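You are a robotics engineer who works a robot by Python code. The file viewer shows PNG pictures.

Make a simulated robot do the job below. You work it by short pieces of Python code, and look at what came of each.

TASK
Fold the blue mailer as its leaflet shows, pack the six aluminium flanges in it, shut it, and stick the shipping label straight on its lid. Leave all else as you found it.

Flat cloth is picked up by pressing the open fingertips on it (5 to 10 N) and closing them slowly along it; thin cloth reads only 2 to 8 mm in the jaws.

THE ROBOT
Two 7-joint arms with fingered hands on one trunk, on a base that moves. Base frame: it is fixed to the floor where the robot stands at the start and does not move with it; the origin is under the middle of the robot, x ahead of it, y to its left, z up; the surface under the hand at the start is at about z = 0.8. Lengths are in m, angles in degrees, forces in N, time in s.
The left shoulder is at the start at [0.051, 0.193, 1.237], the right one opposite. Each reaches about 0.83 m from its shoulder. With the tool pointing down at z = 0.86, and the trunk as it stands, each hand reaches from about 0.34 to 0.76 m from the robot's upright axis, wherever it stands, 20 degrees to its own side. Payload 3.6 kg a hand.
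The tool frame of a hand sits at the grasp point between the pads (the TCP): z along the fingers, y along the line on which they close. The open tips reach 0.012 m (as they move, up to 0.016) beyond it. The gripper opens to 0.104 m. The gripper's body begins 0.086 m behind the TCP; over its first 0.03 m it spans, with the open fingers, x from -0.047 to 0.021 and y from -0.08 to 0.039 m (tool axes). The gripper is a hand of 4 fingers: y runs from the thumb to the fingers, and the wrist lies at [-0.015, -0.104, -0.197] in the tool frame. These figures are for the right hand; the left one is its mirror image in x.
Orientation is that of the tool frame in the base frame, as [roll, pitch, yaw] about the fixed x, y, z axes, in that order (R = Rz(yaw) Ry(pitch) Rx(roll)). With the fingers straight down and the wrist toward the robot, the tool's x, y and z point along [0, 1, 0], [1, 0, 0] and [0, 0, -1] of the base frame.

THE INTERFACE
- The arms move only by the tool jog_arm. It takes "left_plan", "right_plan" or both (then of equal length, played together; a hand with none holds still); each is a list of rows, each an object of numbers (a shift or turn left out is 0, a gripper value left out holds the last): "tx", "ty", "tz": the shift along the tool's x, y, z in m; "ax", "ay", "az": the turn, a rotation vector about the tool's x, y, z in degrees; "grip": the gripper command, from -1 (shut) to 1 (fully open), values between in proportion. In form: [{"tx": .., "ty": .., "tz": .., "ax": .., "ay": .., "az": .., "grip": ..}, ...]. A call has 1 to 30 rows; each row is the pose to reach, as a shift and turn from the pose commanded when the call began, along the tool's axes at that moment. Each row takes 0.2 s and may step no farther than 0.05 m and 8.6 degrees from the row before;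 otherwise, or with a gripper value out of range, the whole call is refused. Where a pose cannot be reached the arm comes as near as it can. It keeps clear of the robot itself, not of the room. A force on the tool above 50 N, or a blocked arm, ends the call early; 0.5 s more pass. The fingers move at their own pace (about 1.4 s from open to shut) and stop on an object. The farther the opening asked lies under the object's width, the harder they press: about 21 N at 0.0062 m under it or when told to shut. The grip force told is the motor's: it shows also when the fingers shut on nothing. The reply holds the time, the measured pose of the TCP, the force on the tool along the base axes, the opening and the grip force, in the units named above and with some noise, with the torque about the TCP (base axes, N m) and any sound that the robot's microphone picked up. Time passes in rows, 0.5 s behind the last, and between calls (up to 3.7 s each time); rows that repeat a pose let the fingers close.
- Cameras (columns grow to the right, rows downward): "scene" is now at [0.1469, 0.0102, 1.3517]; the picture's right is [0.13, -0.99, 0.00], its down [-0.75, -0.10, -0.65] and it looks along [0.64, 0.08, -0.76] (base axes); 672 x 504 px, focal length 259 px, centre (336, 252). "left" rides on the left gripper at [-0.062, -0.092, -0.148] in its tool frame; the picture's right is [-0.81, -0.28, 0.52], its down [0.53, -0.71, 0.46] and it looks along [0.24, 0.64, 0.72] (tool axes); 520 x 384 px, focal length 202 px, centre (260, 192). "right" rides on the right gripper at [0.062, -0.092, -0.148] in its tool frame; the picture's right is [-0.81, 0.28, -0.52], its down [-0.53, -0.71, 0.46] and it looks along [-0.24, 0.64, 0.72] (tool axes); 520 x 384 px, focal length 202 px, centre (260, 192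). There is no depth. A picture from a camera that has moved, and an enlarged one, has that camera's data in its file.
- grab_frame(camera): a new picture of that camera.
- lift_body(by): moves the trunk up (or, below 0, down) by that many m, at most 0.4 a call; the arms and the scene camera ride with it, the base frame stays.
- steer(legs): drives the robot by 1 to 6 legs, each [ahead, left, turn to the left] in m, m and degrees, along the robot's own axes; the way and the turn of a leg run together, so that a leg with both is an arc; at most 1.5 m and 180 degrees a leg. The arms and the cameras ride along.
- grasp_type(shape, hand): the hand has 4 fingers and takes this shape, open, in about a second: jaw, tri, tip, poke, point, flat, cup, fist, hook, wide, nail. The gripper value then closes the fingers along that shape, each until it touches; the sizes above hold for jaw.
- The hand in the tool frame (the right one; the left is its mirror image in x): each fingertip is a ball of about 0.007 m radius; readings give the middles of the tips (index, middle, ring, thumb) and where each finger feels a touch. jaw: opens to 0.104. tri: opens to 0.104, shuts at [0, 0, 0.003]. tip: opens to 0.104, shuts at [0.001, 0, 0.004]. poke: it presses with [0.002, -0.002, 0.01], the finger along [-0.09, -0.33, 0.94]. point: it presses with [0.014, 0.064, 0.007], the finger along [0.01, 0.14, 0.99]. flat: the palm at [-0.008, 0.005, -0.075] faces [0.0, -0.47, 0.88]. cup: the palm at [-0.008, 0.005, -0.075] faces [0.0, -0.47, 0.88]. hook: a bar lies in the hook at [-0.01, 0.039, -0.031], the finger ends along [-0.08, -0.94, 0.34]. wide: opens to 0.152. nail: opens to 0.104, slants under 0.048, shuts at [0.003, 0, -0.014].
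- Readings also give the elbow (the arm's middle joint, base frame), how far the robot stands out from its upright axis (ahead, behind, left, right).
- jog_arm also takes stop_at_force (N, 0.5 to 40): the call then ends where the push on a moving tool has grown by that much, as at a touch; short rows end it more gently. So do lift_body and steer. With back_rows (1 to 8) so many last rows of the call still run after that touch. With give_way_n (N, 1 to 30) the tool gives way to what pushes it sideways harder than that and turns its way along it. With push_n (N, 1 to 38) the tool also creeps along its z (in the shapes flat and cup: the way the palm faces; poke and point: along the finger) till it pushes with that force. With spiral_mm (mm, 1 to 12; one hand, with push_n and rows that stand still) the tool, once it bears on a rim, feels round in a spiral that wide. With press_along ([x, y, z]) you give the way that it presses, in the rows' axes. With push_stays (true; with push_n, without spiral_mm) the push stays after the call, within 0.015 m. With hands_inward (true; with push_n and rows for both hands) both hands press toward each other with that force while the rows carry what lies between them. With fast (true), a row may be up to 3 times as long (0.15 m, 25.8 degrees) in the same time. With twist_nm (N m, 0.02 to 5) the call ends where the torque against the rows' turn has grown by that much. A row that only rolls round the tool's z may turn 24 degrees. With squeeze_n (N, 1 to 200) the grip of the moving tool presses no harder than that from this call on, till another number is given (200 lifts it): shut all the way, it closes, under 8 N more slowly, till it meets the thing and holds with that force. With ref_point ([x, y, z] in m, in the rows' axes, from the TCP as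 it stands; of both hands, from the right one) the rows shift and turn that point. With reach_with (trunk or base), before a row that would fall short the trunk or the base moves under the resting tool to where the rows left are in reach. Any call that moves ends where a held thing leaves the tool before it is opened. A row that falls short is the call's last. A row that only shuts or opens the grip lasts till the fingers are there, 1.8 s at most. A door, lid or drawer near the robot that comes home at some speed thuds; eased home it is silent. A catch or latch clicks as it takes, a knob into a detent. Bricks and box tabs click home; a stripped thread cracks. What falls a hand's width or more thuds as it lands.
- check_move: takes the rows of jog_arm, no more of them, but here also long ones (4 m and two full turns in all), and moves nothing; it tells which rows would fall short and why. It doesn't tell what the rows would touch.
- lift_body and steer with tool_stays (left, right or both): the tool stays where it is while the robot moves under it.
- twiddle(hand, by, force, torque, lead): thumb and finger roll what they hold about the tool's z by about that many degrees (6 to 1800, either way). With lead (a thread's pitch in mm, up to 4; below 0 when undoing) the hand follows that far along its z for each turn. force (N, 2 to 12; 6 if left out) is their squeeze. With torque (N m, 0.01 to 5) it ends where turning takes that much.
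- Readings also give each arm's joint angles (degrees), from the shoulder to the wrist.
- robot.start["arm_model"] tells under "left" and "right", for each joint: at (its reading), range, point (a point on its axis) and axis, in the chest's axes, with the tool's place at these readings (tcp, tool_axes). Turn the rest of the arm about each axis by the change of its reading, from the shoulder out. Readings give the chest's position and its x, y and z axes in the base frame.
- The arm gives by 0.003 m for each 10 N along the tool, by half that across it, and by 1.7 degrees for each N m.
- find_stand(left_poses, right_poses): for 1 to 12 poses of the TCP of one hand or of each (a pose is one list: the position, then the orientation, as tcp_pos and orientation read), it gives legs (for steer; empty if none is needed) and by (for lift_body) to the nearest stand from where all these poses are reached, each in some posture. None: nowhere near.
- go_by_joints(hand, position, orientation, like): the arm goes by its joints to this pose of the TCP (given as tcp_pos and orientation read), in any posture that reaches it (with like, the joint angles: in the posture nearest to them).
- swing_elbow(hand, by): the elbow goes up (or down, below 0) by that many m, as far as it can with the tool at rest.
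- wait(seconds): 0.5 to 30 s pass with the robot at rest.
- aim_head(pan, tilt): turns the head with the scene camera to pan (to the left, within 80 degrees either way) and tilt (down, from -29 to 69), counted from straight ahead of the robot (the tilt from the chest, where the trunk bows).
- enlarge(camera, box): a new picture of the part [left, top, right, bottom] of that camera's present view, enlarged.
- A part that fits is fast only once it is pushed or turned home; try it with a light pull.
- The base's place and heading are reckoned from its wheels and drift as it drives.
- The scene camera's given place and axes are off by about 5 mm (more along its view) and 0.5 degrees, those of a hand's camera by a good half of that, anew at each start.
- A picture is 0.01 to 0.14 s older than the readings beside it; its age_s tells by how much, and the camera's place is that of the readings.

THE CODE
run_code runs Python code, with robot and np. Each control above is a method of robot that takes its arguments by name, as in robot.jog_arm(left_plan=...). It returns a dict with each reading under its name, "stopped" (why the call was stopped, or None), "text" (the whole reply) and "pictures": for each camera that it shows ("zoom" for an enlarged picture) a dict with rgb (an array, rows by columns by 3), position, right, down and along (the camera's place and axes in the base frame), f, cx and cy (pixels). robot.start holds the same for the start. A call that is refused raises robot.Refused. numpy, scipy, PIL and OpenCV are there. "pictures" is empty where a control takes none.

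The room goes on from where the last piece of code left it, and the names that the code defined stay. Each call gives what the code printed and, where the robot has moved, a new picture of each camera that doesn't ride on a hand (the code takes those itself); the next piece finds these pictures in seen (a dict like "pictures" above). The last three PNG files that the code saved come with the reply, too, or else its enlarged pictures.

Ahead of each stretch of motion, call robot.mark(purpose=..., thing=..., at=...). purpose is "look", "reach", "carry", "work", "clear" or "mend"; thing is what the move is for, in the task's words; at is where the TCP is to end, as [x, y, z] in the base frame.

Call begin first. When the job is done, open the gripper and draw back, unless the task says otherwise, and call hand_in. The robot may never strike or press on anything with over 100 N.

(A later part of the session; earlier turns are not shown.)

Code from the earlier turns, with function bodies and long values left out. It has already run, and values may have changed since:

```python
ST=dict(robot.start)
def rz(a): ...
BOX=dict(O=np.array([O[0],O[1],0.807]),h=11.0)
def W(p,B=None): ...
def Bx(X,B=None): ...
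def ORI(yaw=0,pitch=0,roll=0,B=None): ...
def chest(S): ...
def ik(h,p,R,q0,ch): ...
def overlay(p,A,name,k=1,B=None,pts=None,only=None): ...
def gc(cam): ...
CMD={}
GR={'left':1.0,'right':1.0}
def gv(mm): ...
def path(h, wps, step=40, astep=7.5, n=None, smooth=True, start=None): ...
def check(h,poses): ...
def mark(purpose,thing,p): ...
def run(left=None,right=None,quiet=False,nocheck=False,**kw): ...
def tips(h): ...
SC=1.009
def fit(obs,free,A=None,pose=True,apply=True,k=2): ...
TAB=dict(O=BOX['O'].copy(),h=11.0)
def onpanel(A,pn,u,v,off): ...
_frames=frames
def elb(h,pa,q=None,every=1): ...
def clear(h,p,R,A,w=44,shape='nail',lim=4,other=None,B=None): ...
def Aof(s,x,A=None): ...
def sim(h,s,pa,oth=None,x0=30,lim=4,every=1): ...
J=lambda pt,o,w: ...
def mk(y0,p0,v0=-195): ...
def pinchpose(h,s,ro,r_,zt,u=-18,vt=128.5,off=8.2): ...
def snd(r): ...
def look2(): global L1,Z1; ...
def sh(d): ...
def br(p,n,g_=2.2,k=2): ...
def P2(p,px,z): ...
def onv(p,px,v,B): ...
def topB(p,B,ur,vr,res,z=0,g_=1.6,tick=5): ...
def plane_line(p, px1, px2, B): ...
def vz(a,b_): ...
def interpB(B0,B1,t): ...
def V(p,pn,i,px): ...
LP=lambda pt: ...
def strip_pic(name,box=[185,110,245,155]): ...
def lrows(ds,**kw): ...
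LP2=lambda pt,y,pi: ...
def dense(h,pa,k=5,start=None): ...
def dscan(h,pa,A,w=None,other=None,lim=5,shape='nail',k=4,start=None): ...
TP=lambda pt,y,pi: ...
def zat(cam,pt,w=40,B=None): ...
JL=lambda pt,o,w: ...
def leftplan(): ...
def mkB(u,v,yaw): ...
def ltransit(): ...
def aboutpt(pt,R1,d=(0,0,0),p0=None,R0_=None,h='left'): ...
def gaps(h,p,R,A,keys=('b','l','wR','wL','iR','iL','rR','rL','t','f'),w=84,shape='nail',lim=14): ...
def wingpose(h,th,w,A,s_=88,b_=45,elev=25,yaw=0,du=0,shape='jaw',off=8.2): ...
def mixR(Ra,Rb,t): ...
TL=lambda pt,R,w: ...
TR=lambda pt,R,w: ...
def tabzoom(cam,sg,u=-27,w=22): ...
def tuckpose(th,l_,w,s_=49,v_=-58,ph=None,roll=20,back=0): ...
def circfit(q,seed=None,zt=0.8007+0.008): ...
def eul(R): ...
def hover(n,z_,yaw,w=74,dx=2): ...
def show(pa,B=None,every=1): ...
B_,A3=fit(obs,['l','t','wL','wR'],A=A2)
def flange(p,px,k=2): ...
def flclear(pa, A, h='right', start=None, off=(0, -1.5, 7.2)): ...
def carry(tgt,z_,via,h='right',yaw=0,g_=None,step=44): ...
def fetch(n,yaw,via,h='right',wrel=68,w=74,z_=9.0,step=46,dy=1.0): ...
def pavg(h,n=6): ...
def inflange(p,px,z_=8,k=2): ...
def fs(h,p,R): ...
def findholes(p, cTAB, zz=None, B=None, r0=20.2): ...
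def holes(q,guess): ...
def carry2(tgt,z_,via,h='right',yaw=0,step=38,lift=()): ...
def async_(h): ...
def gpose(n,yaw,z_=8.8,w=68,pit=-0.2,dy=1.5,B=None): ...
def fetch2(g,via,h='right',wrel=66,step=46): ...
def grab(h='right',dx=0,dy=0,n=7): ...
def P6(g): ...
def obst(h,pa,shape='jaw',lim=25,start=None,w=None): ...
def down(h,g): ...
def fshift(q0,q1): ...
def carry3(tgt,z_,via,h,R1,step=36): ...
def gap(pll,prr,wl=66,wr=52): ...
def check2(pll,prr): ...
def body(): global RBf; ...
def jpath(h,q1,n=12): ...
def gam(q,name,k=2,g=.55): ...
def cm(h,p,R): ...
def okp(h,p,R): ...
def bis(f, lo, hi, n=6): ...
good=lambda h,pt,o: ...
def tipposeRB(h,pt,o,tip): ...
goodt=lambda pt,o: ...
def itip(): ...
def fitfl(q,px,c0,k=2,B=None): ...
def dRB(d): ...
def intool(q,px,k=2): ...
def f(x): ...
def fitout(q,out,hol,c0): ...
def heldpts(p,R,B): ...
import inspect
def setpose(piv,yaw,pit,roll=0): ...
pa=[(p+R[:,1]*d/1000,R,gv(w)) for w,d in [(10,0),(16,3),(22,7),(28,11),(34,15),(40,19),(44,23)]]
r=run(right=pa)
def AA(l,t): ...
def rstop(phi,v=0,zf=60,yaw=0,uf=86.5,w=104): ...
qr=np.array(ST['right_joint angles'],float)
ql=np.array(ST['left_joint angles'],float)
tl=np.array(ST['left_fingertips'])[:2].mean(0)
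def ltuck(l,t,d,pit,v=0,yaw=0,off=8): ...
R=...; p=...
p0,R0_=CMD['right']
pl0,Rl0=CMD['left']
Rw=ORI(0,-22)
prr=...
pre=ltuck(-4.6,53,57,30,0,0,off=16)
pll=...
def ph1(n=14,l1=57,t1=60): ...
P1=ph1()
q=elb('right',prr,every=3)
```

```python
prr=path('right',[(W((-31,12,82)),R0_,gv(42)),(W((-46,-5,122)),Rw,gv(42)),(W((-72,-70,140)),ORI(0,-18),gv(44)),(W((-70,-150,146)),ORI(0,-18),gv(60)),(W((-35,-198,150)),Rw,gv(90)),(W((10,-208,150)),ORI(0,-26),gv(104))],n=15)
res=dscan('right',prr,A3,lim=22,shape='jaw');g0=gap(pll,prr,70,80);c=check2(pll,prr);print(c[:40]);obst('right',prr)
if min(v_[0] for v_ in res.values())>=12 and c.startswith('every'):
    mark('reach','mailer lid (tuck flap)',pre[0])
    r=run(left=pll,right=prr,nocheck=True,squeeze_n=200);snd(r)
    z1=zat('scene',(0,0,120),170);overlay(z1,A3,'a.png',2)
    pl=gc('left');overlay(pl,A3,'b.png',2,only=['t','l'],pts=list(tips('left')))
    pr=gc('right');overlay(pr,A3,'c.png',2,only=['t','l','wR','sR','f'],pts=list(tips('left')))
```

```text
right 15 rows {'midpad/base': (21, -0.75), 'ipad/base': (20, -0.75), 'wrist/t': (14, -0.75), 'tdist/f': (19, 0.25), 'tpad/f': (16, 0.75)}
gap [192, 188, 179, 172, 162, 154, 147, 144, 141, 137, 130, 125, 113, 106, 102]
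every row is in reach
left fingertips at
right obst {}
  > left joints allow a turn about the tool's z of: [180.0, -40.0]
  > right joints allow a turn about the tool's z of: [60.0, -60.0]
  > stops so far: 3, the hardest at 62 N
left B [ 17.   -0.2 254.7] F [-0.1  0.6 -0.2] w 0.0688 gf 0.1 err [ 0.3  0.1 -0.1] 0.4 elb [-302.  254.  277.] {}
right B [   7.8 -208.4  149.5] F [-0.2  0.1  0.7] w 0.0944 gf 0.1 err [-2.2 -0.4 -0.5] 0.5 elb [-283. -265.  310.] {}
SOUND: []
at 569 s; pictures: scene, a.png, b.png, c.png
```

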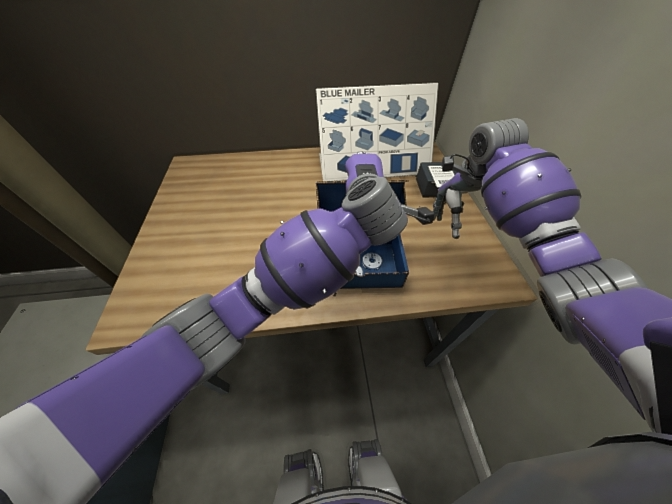

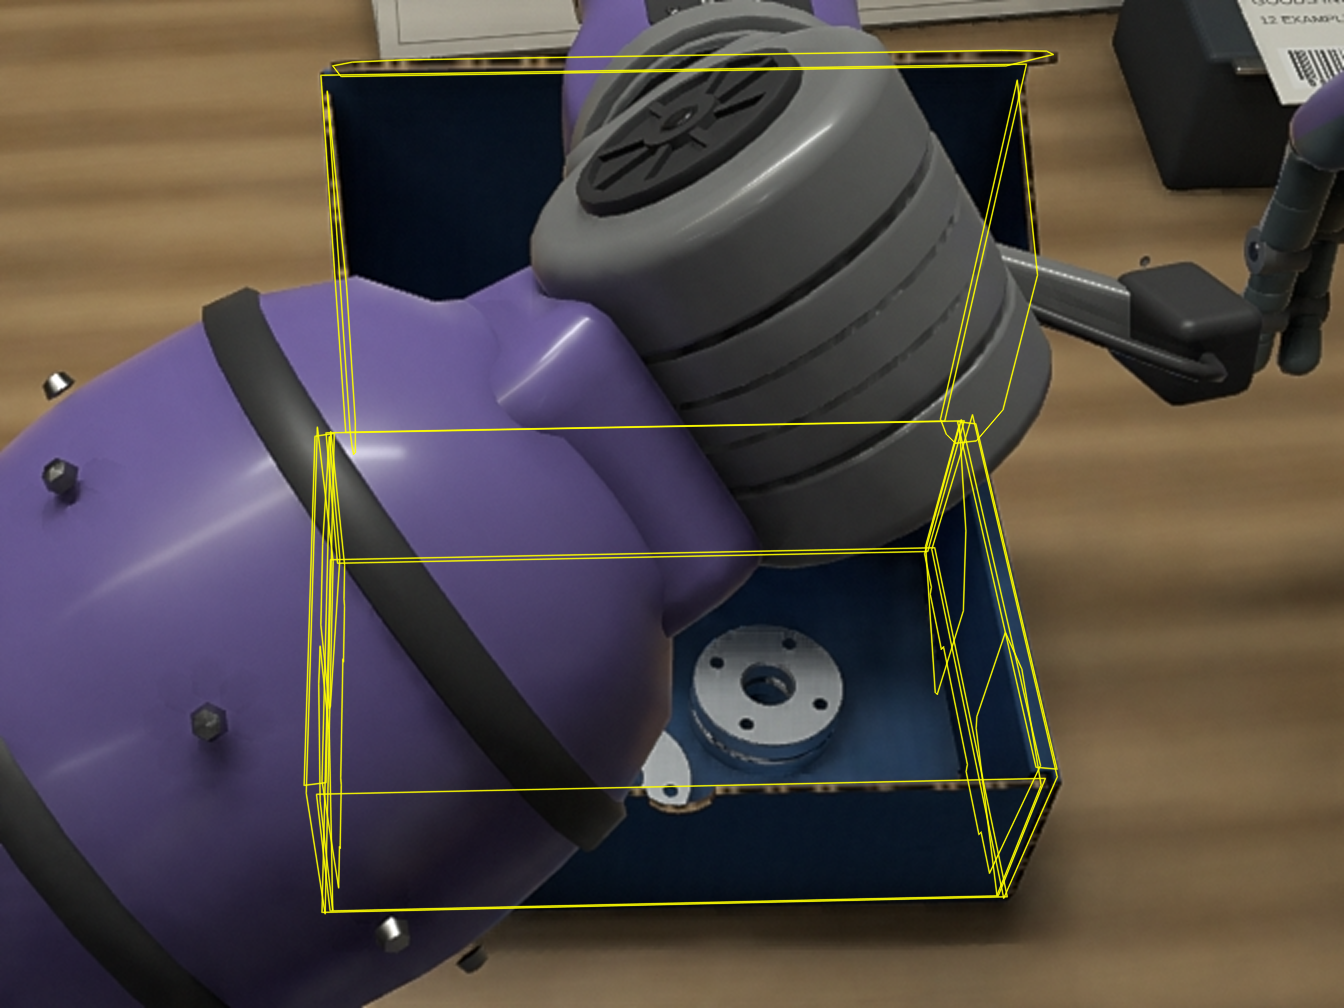

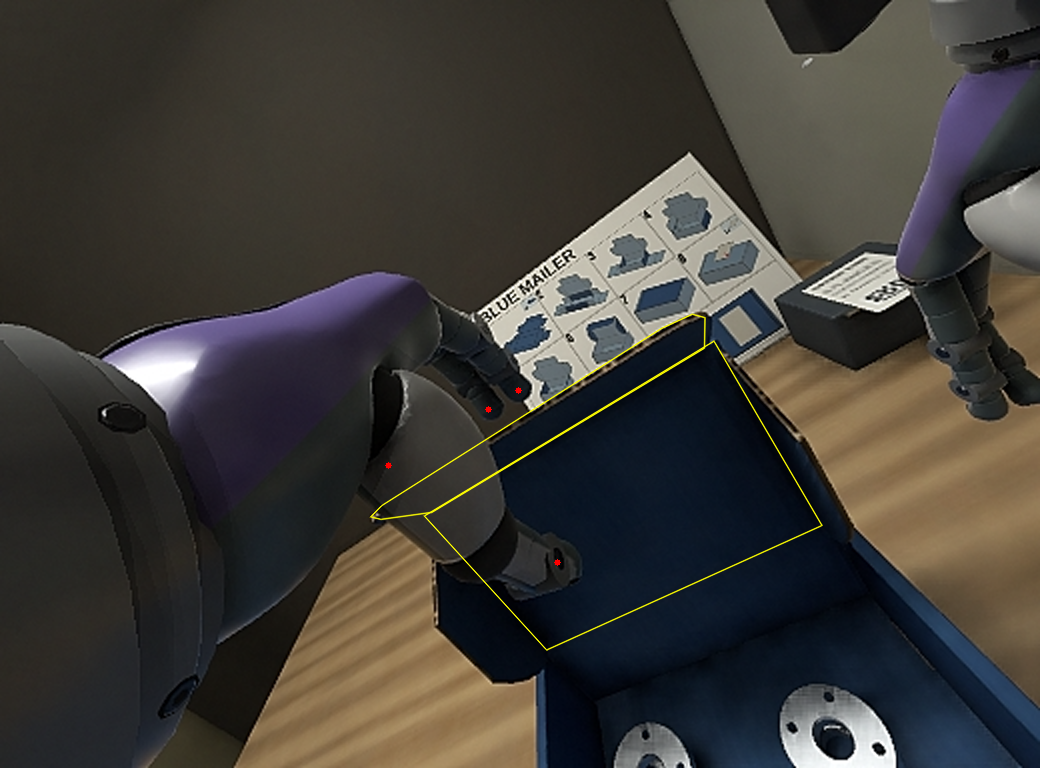

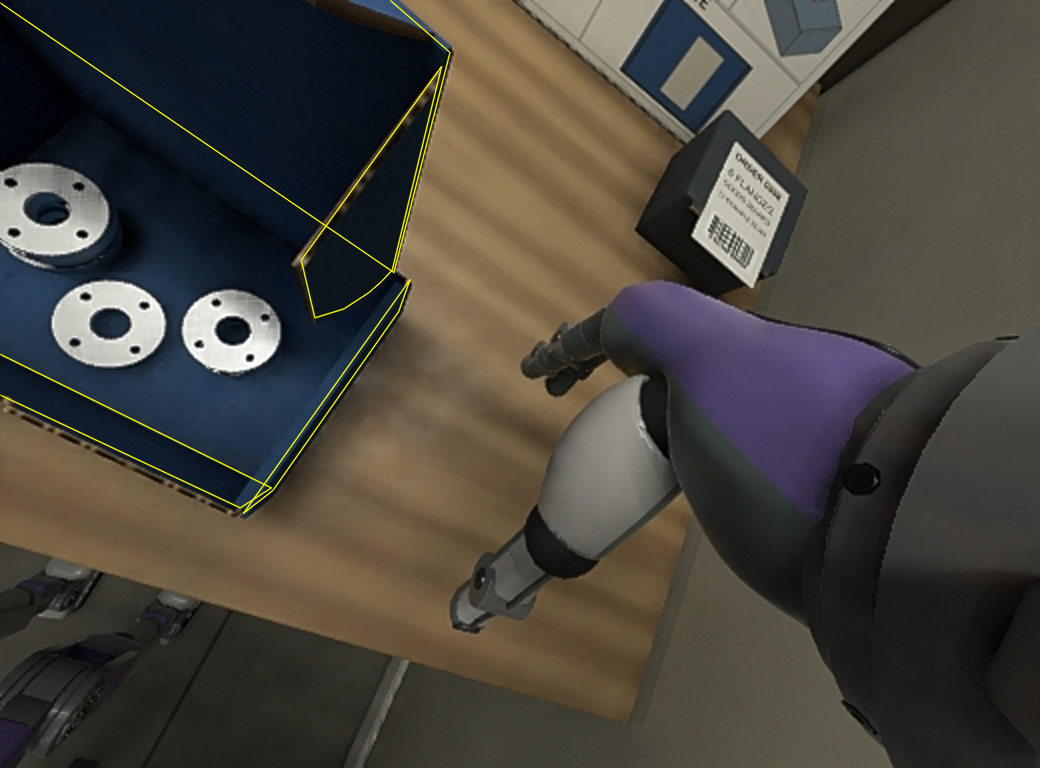

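```python
P1=ph1(16)
pll=[ltuck(-4.6,53,57,30,0,0,off=11)]+[x[1] for x in P1]
ANGS=[(-4.6,53)]+[x[0][:2] for x in P1]
hov=rstop(-37,0,92,0,98,100)
pr_=path('right',[(W((40,-185,152)),ORI(0,-29)),(W((56,-100,150)),ORI(0,-34)),(W((56,-35,142)),hov[1]),(hov[0],hov[1])],n=12)
prr=[(CMD['right'][0],CMD['right'][1],GR['right'])]*8+pr_
def Af(i):
    i=np.clip(i,0,len(ANGS)-1);k=int(i);f=i-k;a=ANGS[k];b=ANGS[min(k+1,len(ANGS)-1)]
    return AA(a[0]*(1-f)+b[0]*f,a[1]*(1-f)+b[1]*f)
dscan('left',pll,Af,lim=10,shape='jaw');dscan('right',prr,Af,lim=30,shape='jaw');gap(pll,prr,70,104);print(check2(pll,prr)[:200]);obst('right',prr)
show(pll,every=3);print(len(pll),len(prr),Bx(hov[0]))
q=elb('right',prr[8:],every=3)
```

```text
left 18 rows {'midpad/t': (1, 0.75), 'ringpad/t': (2, 1.0), 'ipad/t': (0, 1.0), 'idist/t': (9, 1.0), 'imid/t': (9, 1.0)}
right 20 rows {'tdist/l': (22, 12.0), 'tpad/l': (14, 12.5), 'tdist/wR': (22, 12.25), 'tpad/wR': (14, 12.5), 'tprox/l': (29, 11.75), 'tpad/t': (24, 12.5), 'tprox/wR': (30, 11.75), 'tdist/t': (29, 12.25), 'midpad/b': (21, 19.0), 'midpad/l': (21, 19.0), 'ipad/b': (22, 19.0), 'ipad/l': (22, 19.0), 'ringpad/b': (25, 19.0), 'ringpad/l': (25, 19.0)}
gap [102, 102, 103, 105, 107, 111, 115, 120, 126, 134, 140, 142, 129, 119, 112, 105, 100, 97, 93, 90]
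every row is in reach
left fingertips at the last pose, as now bent (base frame): [[0.432, 0.138, 0.942], [0.43, 0.156, 0.942], [0.356, 0.165, 0.969], [0.357, 0.14, 0.9]]
right fingertips at the last 
right obst {}
0 [ 13.  -0. 251.] z [ 0.5  -0.   -0.87] y [0.87 0.   0.5 ] w 70
3 [ -6.  -0. 244.] z [ 0.5  -0.   -0.87] y [0.87 0.   0.5 ] w 70
6 [-42.  -0. 228.] z [ 0.5  -0.   -0.87] y [0.87 0.   0.5 ] w 70
9 [-80.  -0. 201.] z [ 0.5  -0.   -0.87] y [0.87 0.   0.5 ] w 70
12 [-110.   -0.  168.] z [ 0.5  -0.   -0.87] y [0.87 0.   0.5 ] w 70
15 [-128.   -0.  136.] z [ 0.5  -0.   -0.87] y [0.87 0.   0.5 ] w 70
17 [-134.   -0.  121.] z [ 0.5  -0.   -0.87] y [0.87 0.   0.5 ] w 70
18 20 [ 54.5841  -0.     129.0987]
[-238. -253.  322.] [  46. -250.  375.] 0.0 [ 51.  30. -17.  68.  34. -96.   9.]
[-202. -213.  340.] [  85. -207.  374.] 0.0 [ 59.  23. -21.  56.  30. -96.  10.]
[-178. -170.  357.] [ 111. -150.  371.] 0.0 [ 65.  15. -24.  46.  27. -95.  12.]
[-162. -128.  376.] [126. -95. 363.] 0.0 [ 70.   7. -26.  35.  26. -93.  15.]
at 571 s; pictures: scene
```

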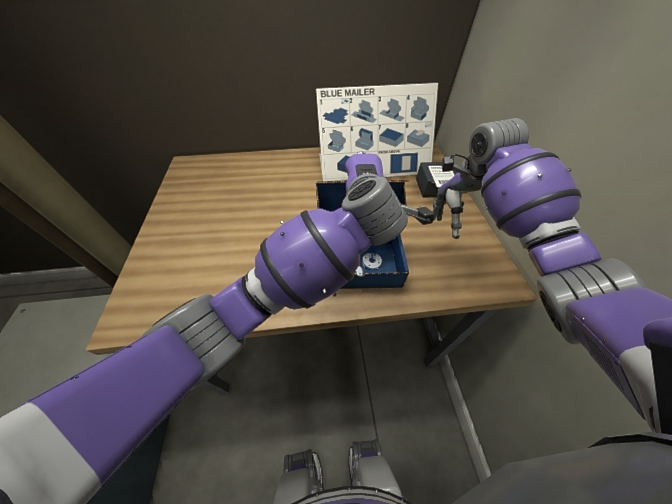

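```python
mark('work','mailer lid',pll[11][0])
print(ANGS[11])
r=run(left=pll[:12],nocheck=True);snd(r)
a=AA(*ANGS[11])
z1=zat('scene',(0,0,100),170);overlay(z1,a,'a.png',2,only=['t','l','wR','wL','sR','sL','f'])
pl=gc('left');overlay(pl,a,'b.png',2,only=['t','l','f'],pts=list(tips('left')))
pr=gc('right');overlay(pr,a,'c.png',2,only=['t','l','wR','sR','f'],pts=list(tips('left')))
```

```text
(np.float64(35.7046875), 60.0)
  > left joints allow a turn about the tool's z of: [280.0, -40.0]
  > stops so far: 3, the hardest at 62 N
left B [-101.5    1.5  179.6] F [-0.1  0.2  0.5] w 0.0689 gf 0.0 err [-0.2  1.7  0.6] 0.2 elb [-380.  280.  221.] {}
SOUND: []
at 576 s; pictures: scene, a.png, b.png, c.png
```

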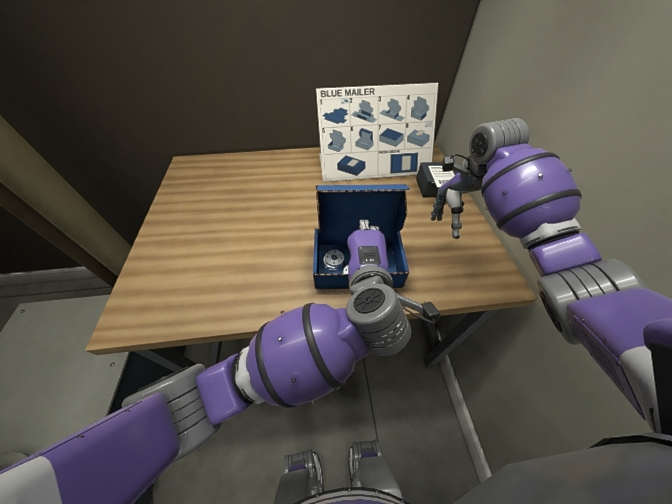

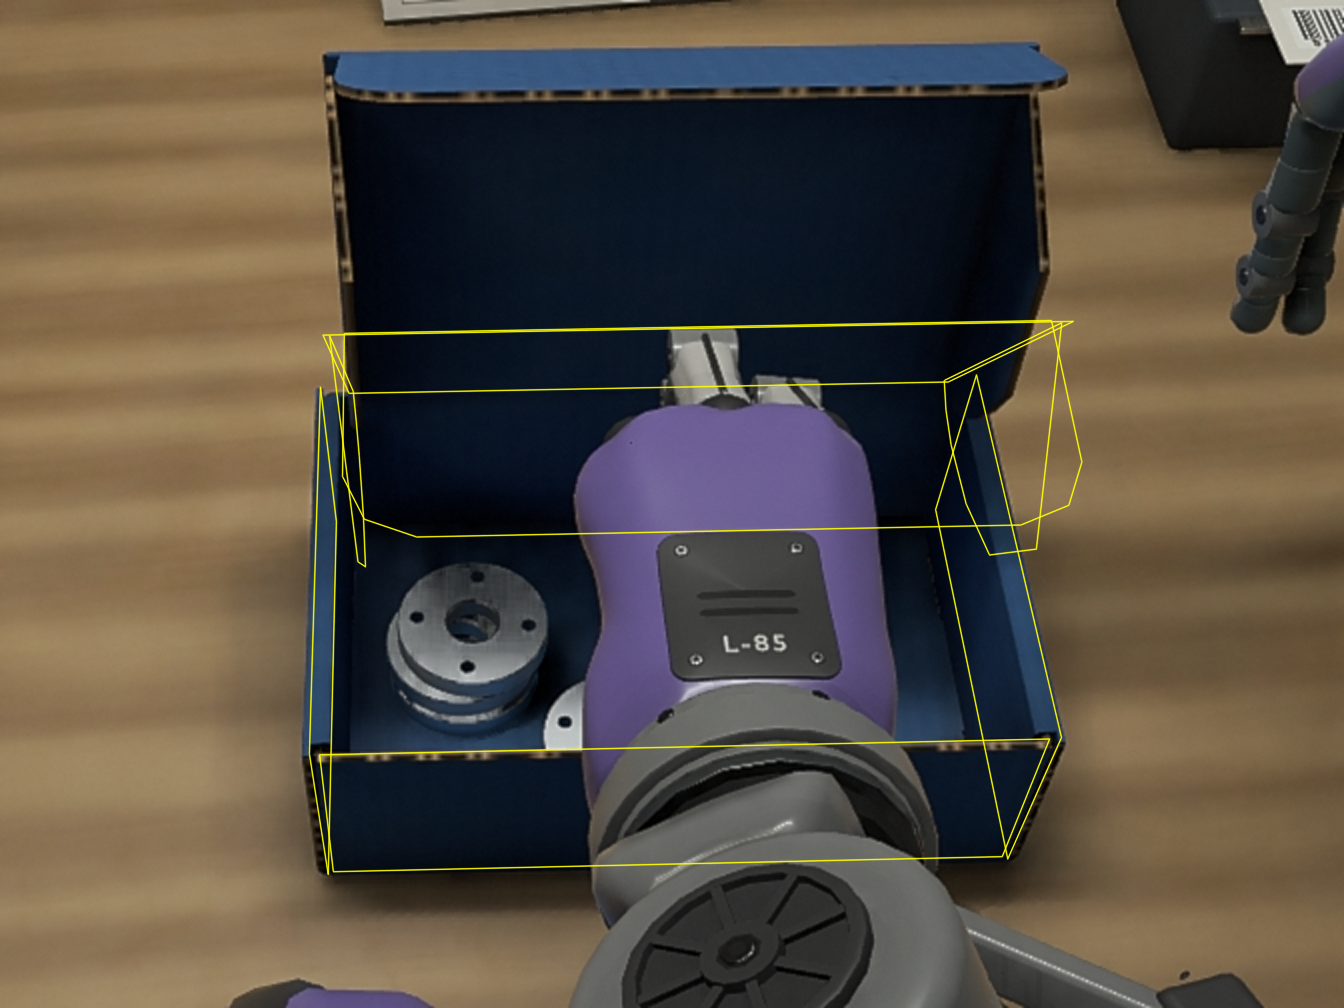

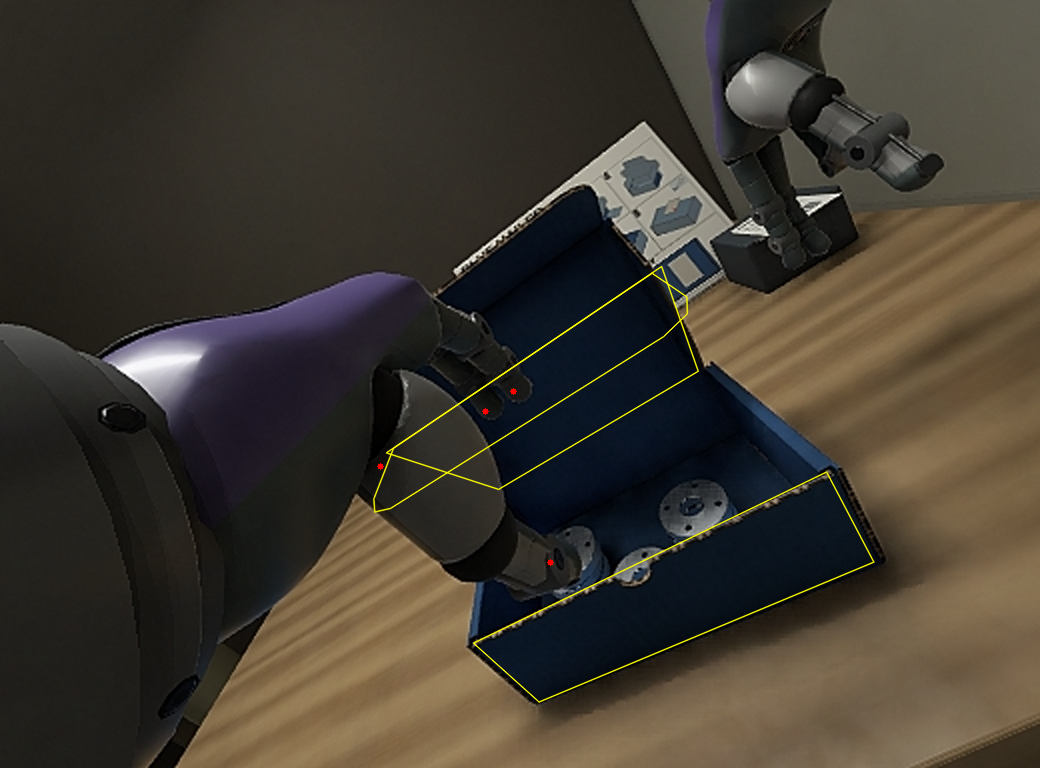

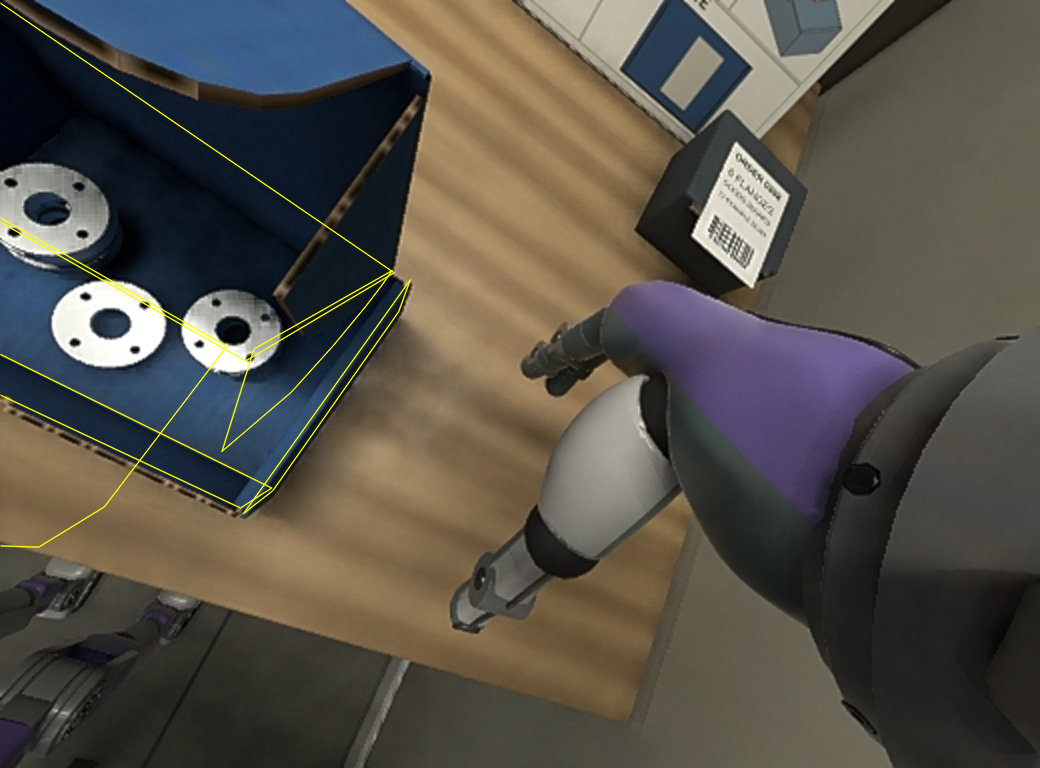

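```python
obs=[(z1,'l',(299,107),(327,56)),(z1,'l',(299,-107),(1038,45)),(z1,'wL',(269.5,171.5),(346,262)),(z1,'wR',(269.5,-171.5),(1043,264)),
     (pr,'l',(299,-107),(430,74)),(pr,'wR',(269.5,-171.5),(279,299)),(pr,'t',(368,-81),(198,92)),(pr,'t',(362,-95),(270,101)),(z1,'t',(368,81),(392,96)),(z1,'t',(368,-81),(1005,88)),
     (z1,'f',(-150.5,114),(319,757)),(z1,'f',(-150.5,-114),(1050,742))]
B_,a=fit(obs,['l','t','wL','wR'],A=A3,apply=False)
overlay(pr,a,'c.png',2,B=B_,only=['t','l','wR','sR','f'])
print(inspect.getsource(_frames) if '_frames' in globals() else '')
```

```text
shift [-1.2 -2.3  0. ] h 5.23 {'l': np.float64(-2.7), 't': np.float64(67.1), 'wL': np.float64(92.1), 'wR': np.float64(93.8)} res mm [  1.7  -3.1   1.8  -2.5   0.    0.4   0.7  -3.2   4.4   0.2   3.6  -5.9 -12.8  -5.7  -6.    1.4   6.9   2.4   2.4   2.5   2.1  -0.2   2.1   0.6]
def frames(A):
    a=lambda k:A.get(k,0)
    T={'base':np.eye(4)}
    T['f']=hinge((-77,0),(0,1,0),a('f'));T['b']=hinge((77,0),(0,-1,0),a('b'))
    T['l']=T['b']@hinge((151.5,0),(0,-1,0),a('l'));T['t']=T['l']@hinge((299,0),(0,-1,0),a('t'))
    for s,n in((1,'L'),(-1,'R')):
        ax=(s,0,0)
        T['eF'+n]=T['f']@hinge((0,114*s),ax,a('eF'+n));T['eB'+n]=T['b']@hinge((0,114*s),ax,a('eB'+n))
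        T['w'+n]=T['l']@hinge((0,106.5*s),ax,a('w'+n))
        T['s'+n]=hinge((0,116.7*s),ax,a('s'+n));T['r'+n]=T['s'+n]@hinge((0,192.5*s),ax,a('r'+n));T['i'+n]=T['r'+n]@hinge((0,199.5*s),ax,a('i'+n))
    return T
at 576 s; pictures: c.png
```

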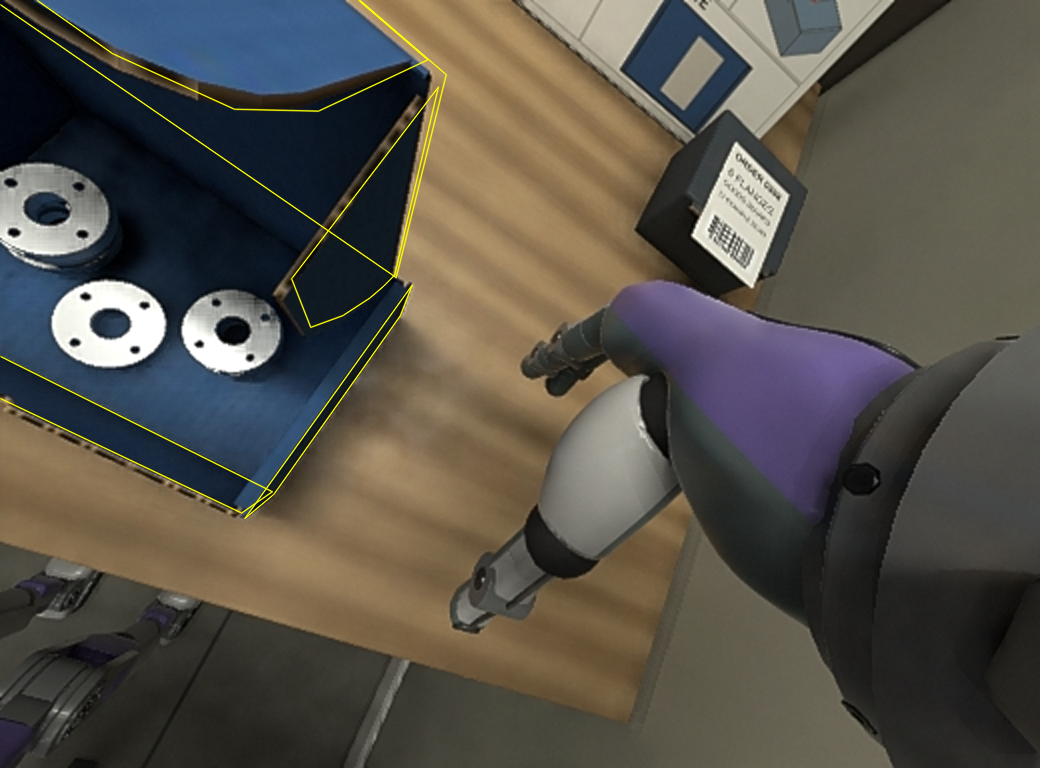

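```python
obs=[(z1,'l',(299,107),(327,56)),(z1,'l',(299,-107),(1038,45)),(z1,'wL',(269.5,171.5),(346,262)),(z1,'wR',(269.5,-171.5),(1043,264)),
     (pr,'l',(299,-107),(430,74)),(pr,'wR',(269.5,-171.5),(279,299)),(pr,'t',(362,-95),(198,97)),(pr,'t',(348,-101),(272,108)),(pr,'t',(368,-81),(115,62)),
     (z1,'f',(-150.5,114),(319,757)),(z1,'f',(-150.5,-114),(1050,742))]
B_,a=fit(obs,['l','t','wL','wR'],A=A3,apply=False)
overlay(pr,a,'c.png',2,B=B_,only=['t','l','wR','sR','f']);overlay(z1,a,'a.png',2,B=B_,only=['t','l','wR','wL','sR','f']);overlay(pl,a,'b.png',2,B=B_,only=['t','l','wR','wL','sR','f'])
```

```text
shift [-1.5  0.3  0. ] h 5.06 {'l': np.float64(-1.6), 't': np.float64(65.9), 'wL': np.float64(94.5), 'wR': np.float64(91.9)} res mm [-0.7 -1.3  0.1 -0.3  0.2  2.7  0.7 -0.2  0.5  0.6  1.6 -3.3  1.2  2.3  4.4  0.9 -5.7 -1.2 -0.8 -0.2 -0.6  1.2]
at 576 s; pictures: c.png, a.png, b.png
```

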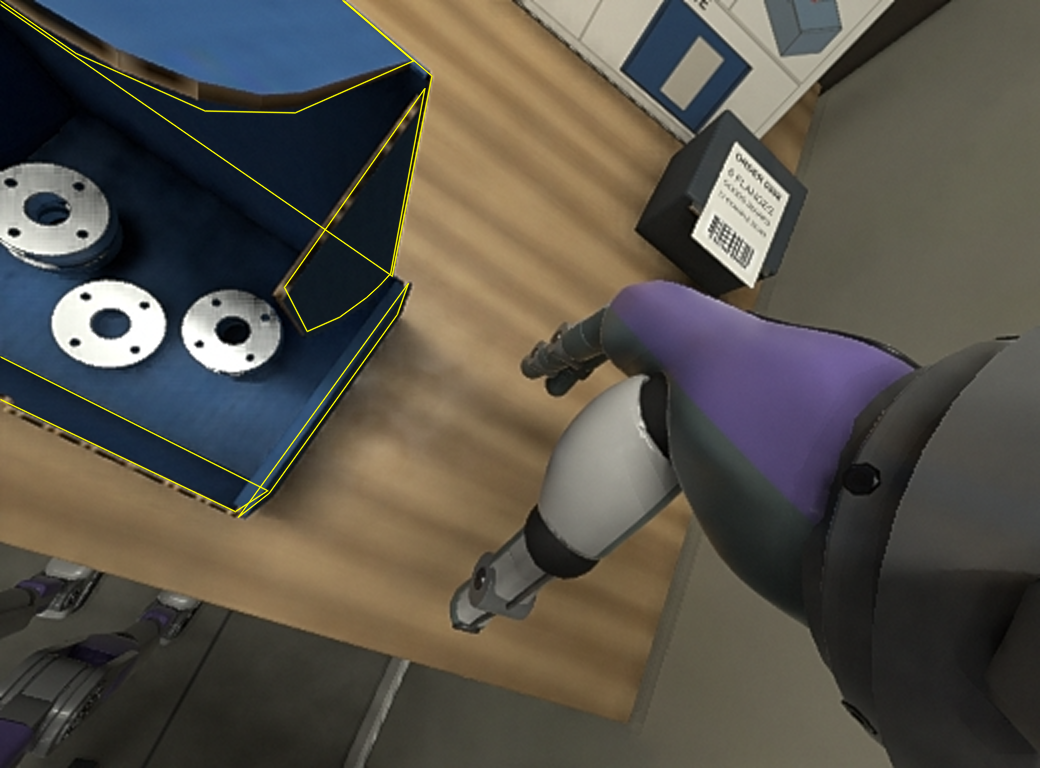

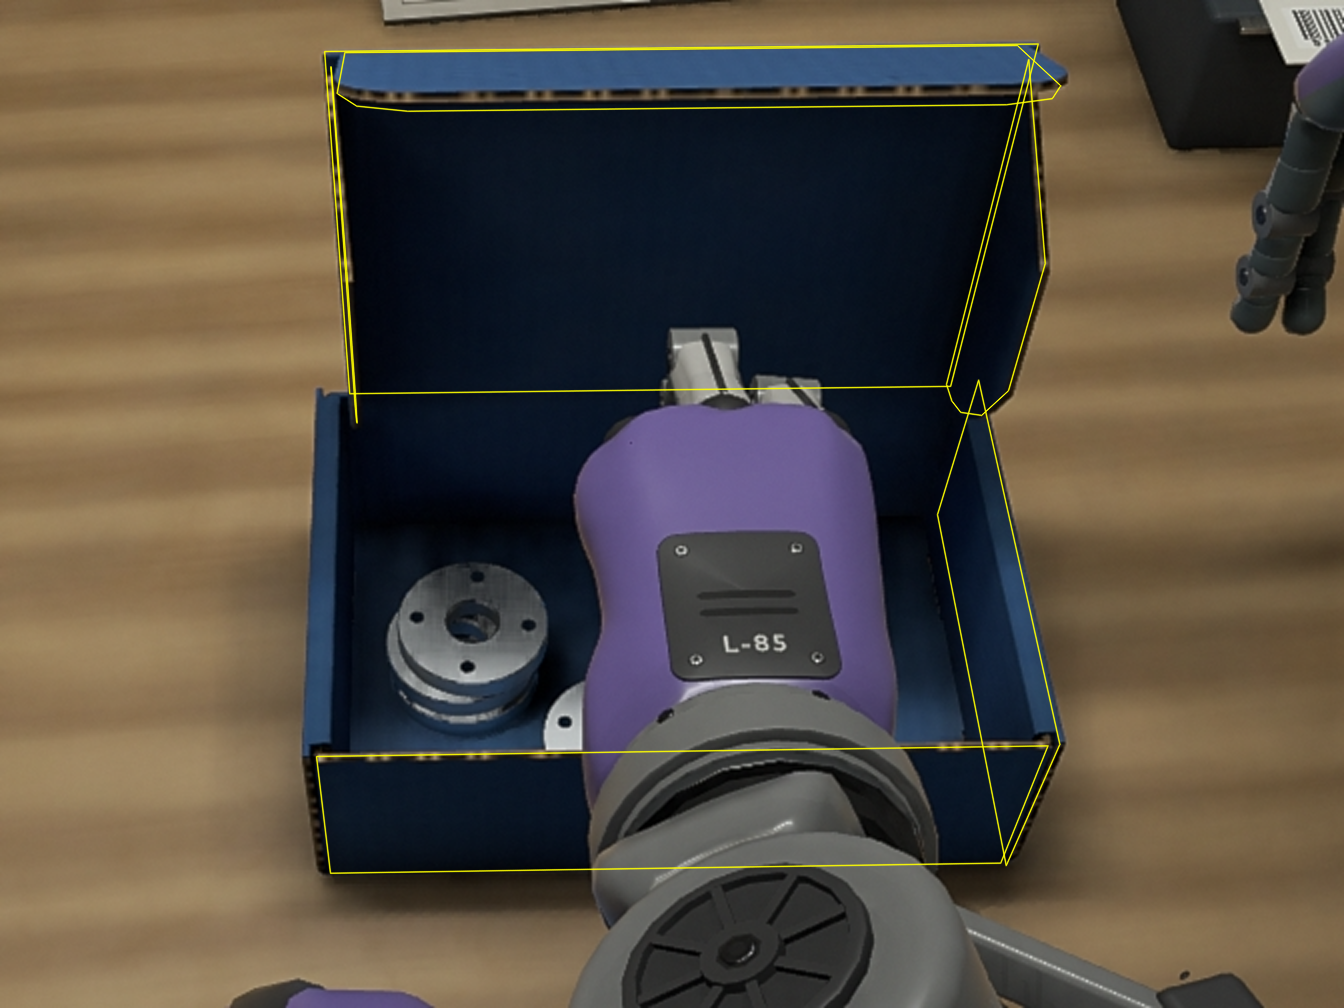

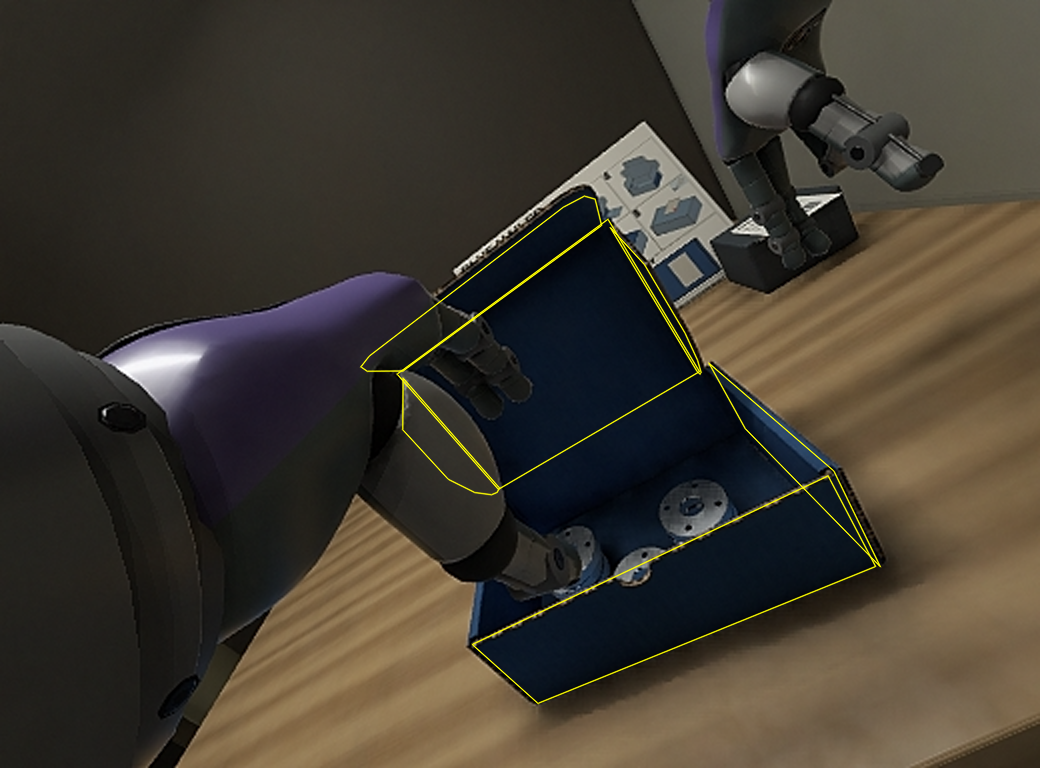

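```python
BOX['O']=W((-0.8,0.3,0));BOX['h']-=0.25
A3['l']=-1.6;A3['t']=62.5;A3['wL']=94.5
async_('left');Rl=ORI(0,27)
def ball(pt,pit=27): R=ORI(0,pit);return (W(pt)-R@tl,R,GR['left'])
c0=onpanel(A3,'t',299+24,0,8);print(c0,onpanel(A3,'t',368,0,1),Bx(tips('left')[0]))
app=path('left',[ball((-14,0,256)),ball((22,0,276)),ball((54,0,263)),ltuck(-1.6,62.5,24,27,off=13)],step=27)
ST1=[(-1.6,63,24),(0.5,68,23),(4,73,22),(9,74,21.5),(14,74,21),(19,74,20.5),(24,74,20)]
sw=[ltuck(l,t,d,27) for l,t,d in ST1]
dscan('left',app,A3,lim=14,shape='jaw')
for (l,t,d),x in zip(ST1,sw): print(Bx(x[0]).round(1),round(np.linalg.norm(onpanel(AA(l,t),'t',299+d,0,8)-[77,0,74.2]),1),clear('left',x[0],x[1],AA(l,t),70,'jaw',10))
print(check('left',app+sw))
```

```text
[ 62.4624   0.     241.5746] [ 19.2468   0.     257.1637] [-62.6959  -8.6747 197.2917]
left 7 rows {'ipad/t': (5, 6.0), 'midpad/t': (6, 6.0), 'ringpad/t': (8, 6.0)}
[ 23.3  -0.2 225.8] 167.9 {'midpad/t': 1, 'ringpad/t': 3, 'ipad/t': 0}
[ 16.6  -0.2 223.1] 165.9 {'midpad/t': 1, 'ringpad/t': 4, 'ipad/t': 0}
[  6.4  -0.2 219.5] 164.0 {'midpad/t': 1, 'ringpad/t': 4, 'ipad/t': 0}
[ -7.2  -0.2 215.7] 163.5 {'midpad/t': 1, 'ringpad/t': 4, 'ipad/t': 0}
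[-20.2  -0.2 211.2] 163.3 {'midpad/t': 1, 'ringpad/t': 5, 'ipad/t': 0}
[-32.8  -0.2 205.6] 163.1 {'midpad/t': 1, 'ringpad/t': 5, 'ipad/t': 0}
[-44.8  -0.3 198.9] 162.9 {'midpad/t': 1, 'ringpad/t': 5, 'ipad/t': 0}
every row is in reach
at 578 s; pictures: scene
```

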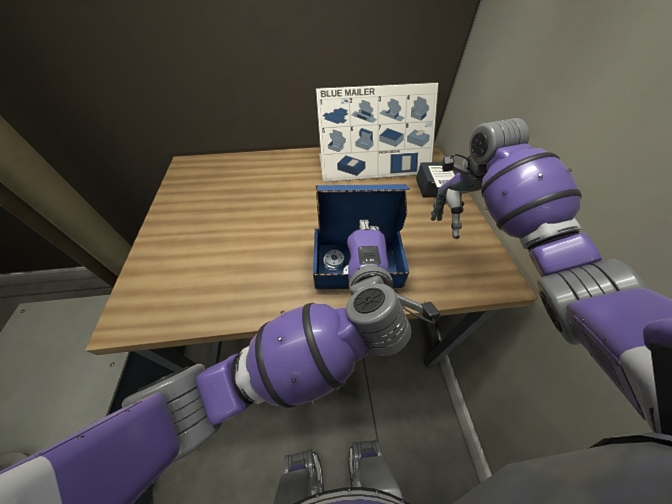

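```python
ST1=[(-1.6,63,22),(0.5,68,21),(4,73,19.5),(9,74,18.5),(14,74,18),(19,74,17.5),(24,74,17)]
sw=[ltuck(l,t,d,27) for l,t,d in ST1]
app=path('left',[ball((-14,0,256)),ball((22,0,276)),ball((56,0,262)),ltuck(-1.6,62.5,22,27,off=13)],step=27)
mark('mend','mailer lid (tuck flap)',app[-1][0])
r=run(left=app,nocheck=True,quiet=True);F0=np.array(ST['left_contact_force'])
mark('work','mailer lid',sw[-1][0])
r=run(left=sw,nocheck=True);snd(r)
a=AA(24,74)
z1=zat('scene',(0,0,100),170);overlay(z1,a,'a.png',2,only=['t','l','wR','wL','sR','sL','f'])
pl=gc('left');overlay(pl,a,'b.png',2,only=['t','l','f'],pts=list(tips('left')))
pr=gc('right');overlay(pr,a,'c.png',2,only=['t','l','wR','sR','f'],pts=list(tips('left')))
```

```text
> left joints allow a turn about the tool's z of: [250.0, -50.0]
  > stops so far: 3, the hardest at 62 N
left B [-42.3   0.3 199.6] F [-1.5 -0.1  5.2] w 0.0704 gf 0.0 err [-0.4  0.6  0.3] 0.4 elb [-337.  271.  249.] {'touch': [[-0.0077, 0.0388, 0.0093], [0.0096, 0.0431, 0.0116], None, None]}
SOUND: []
at 584 s; pictures: scene, a.png, b.png, c.png
```

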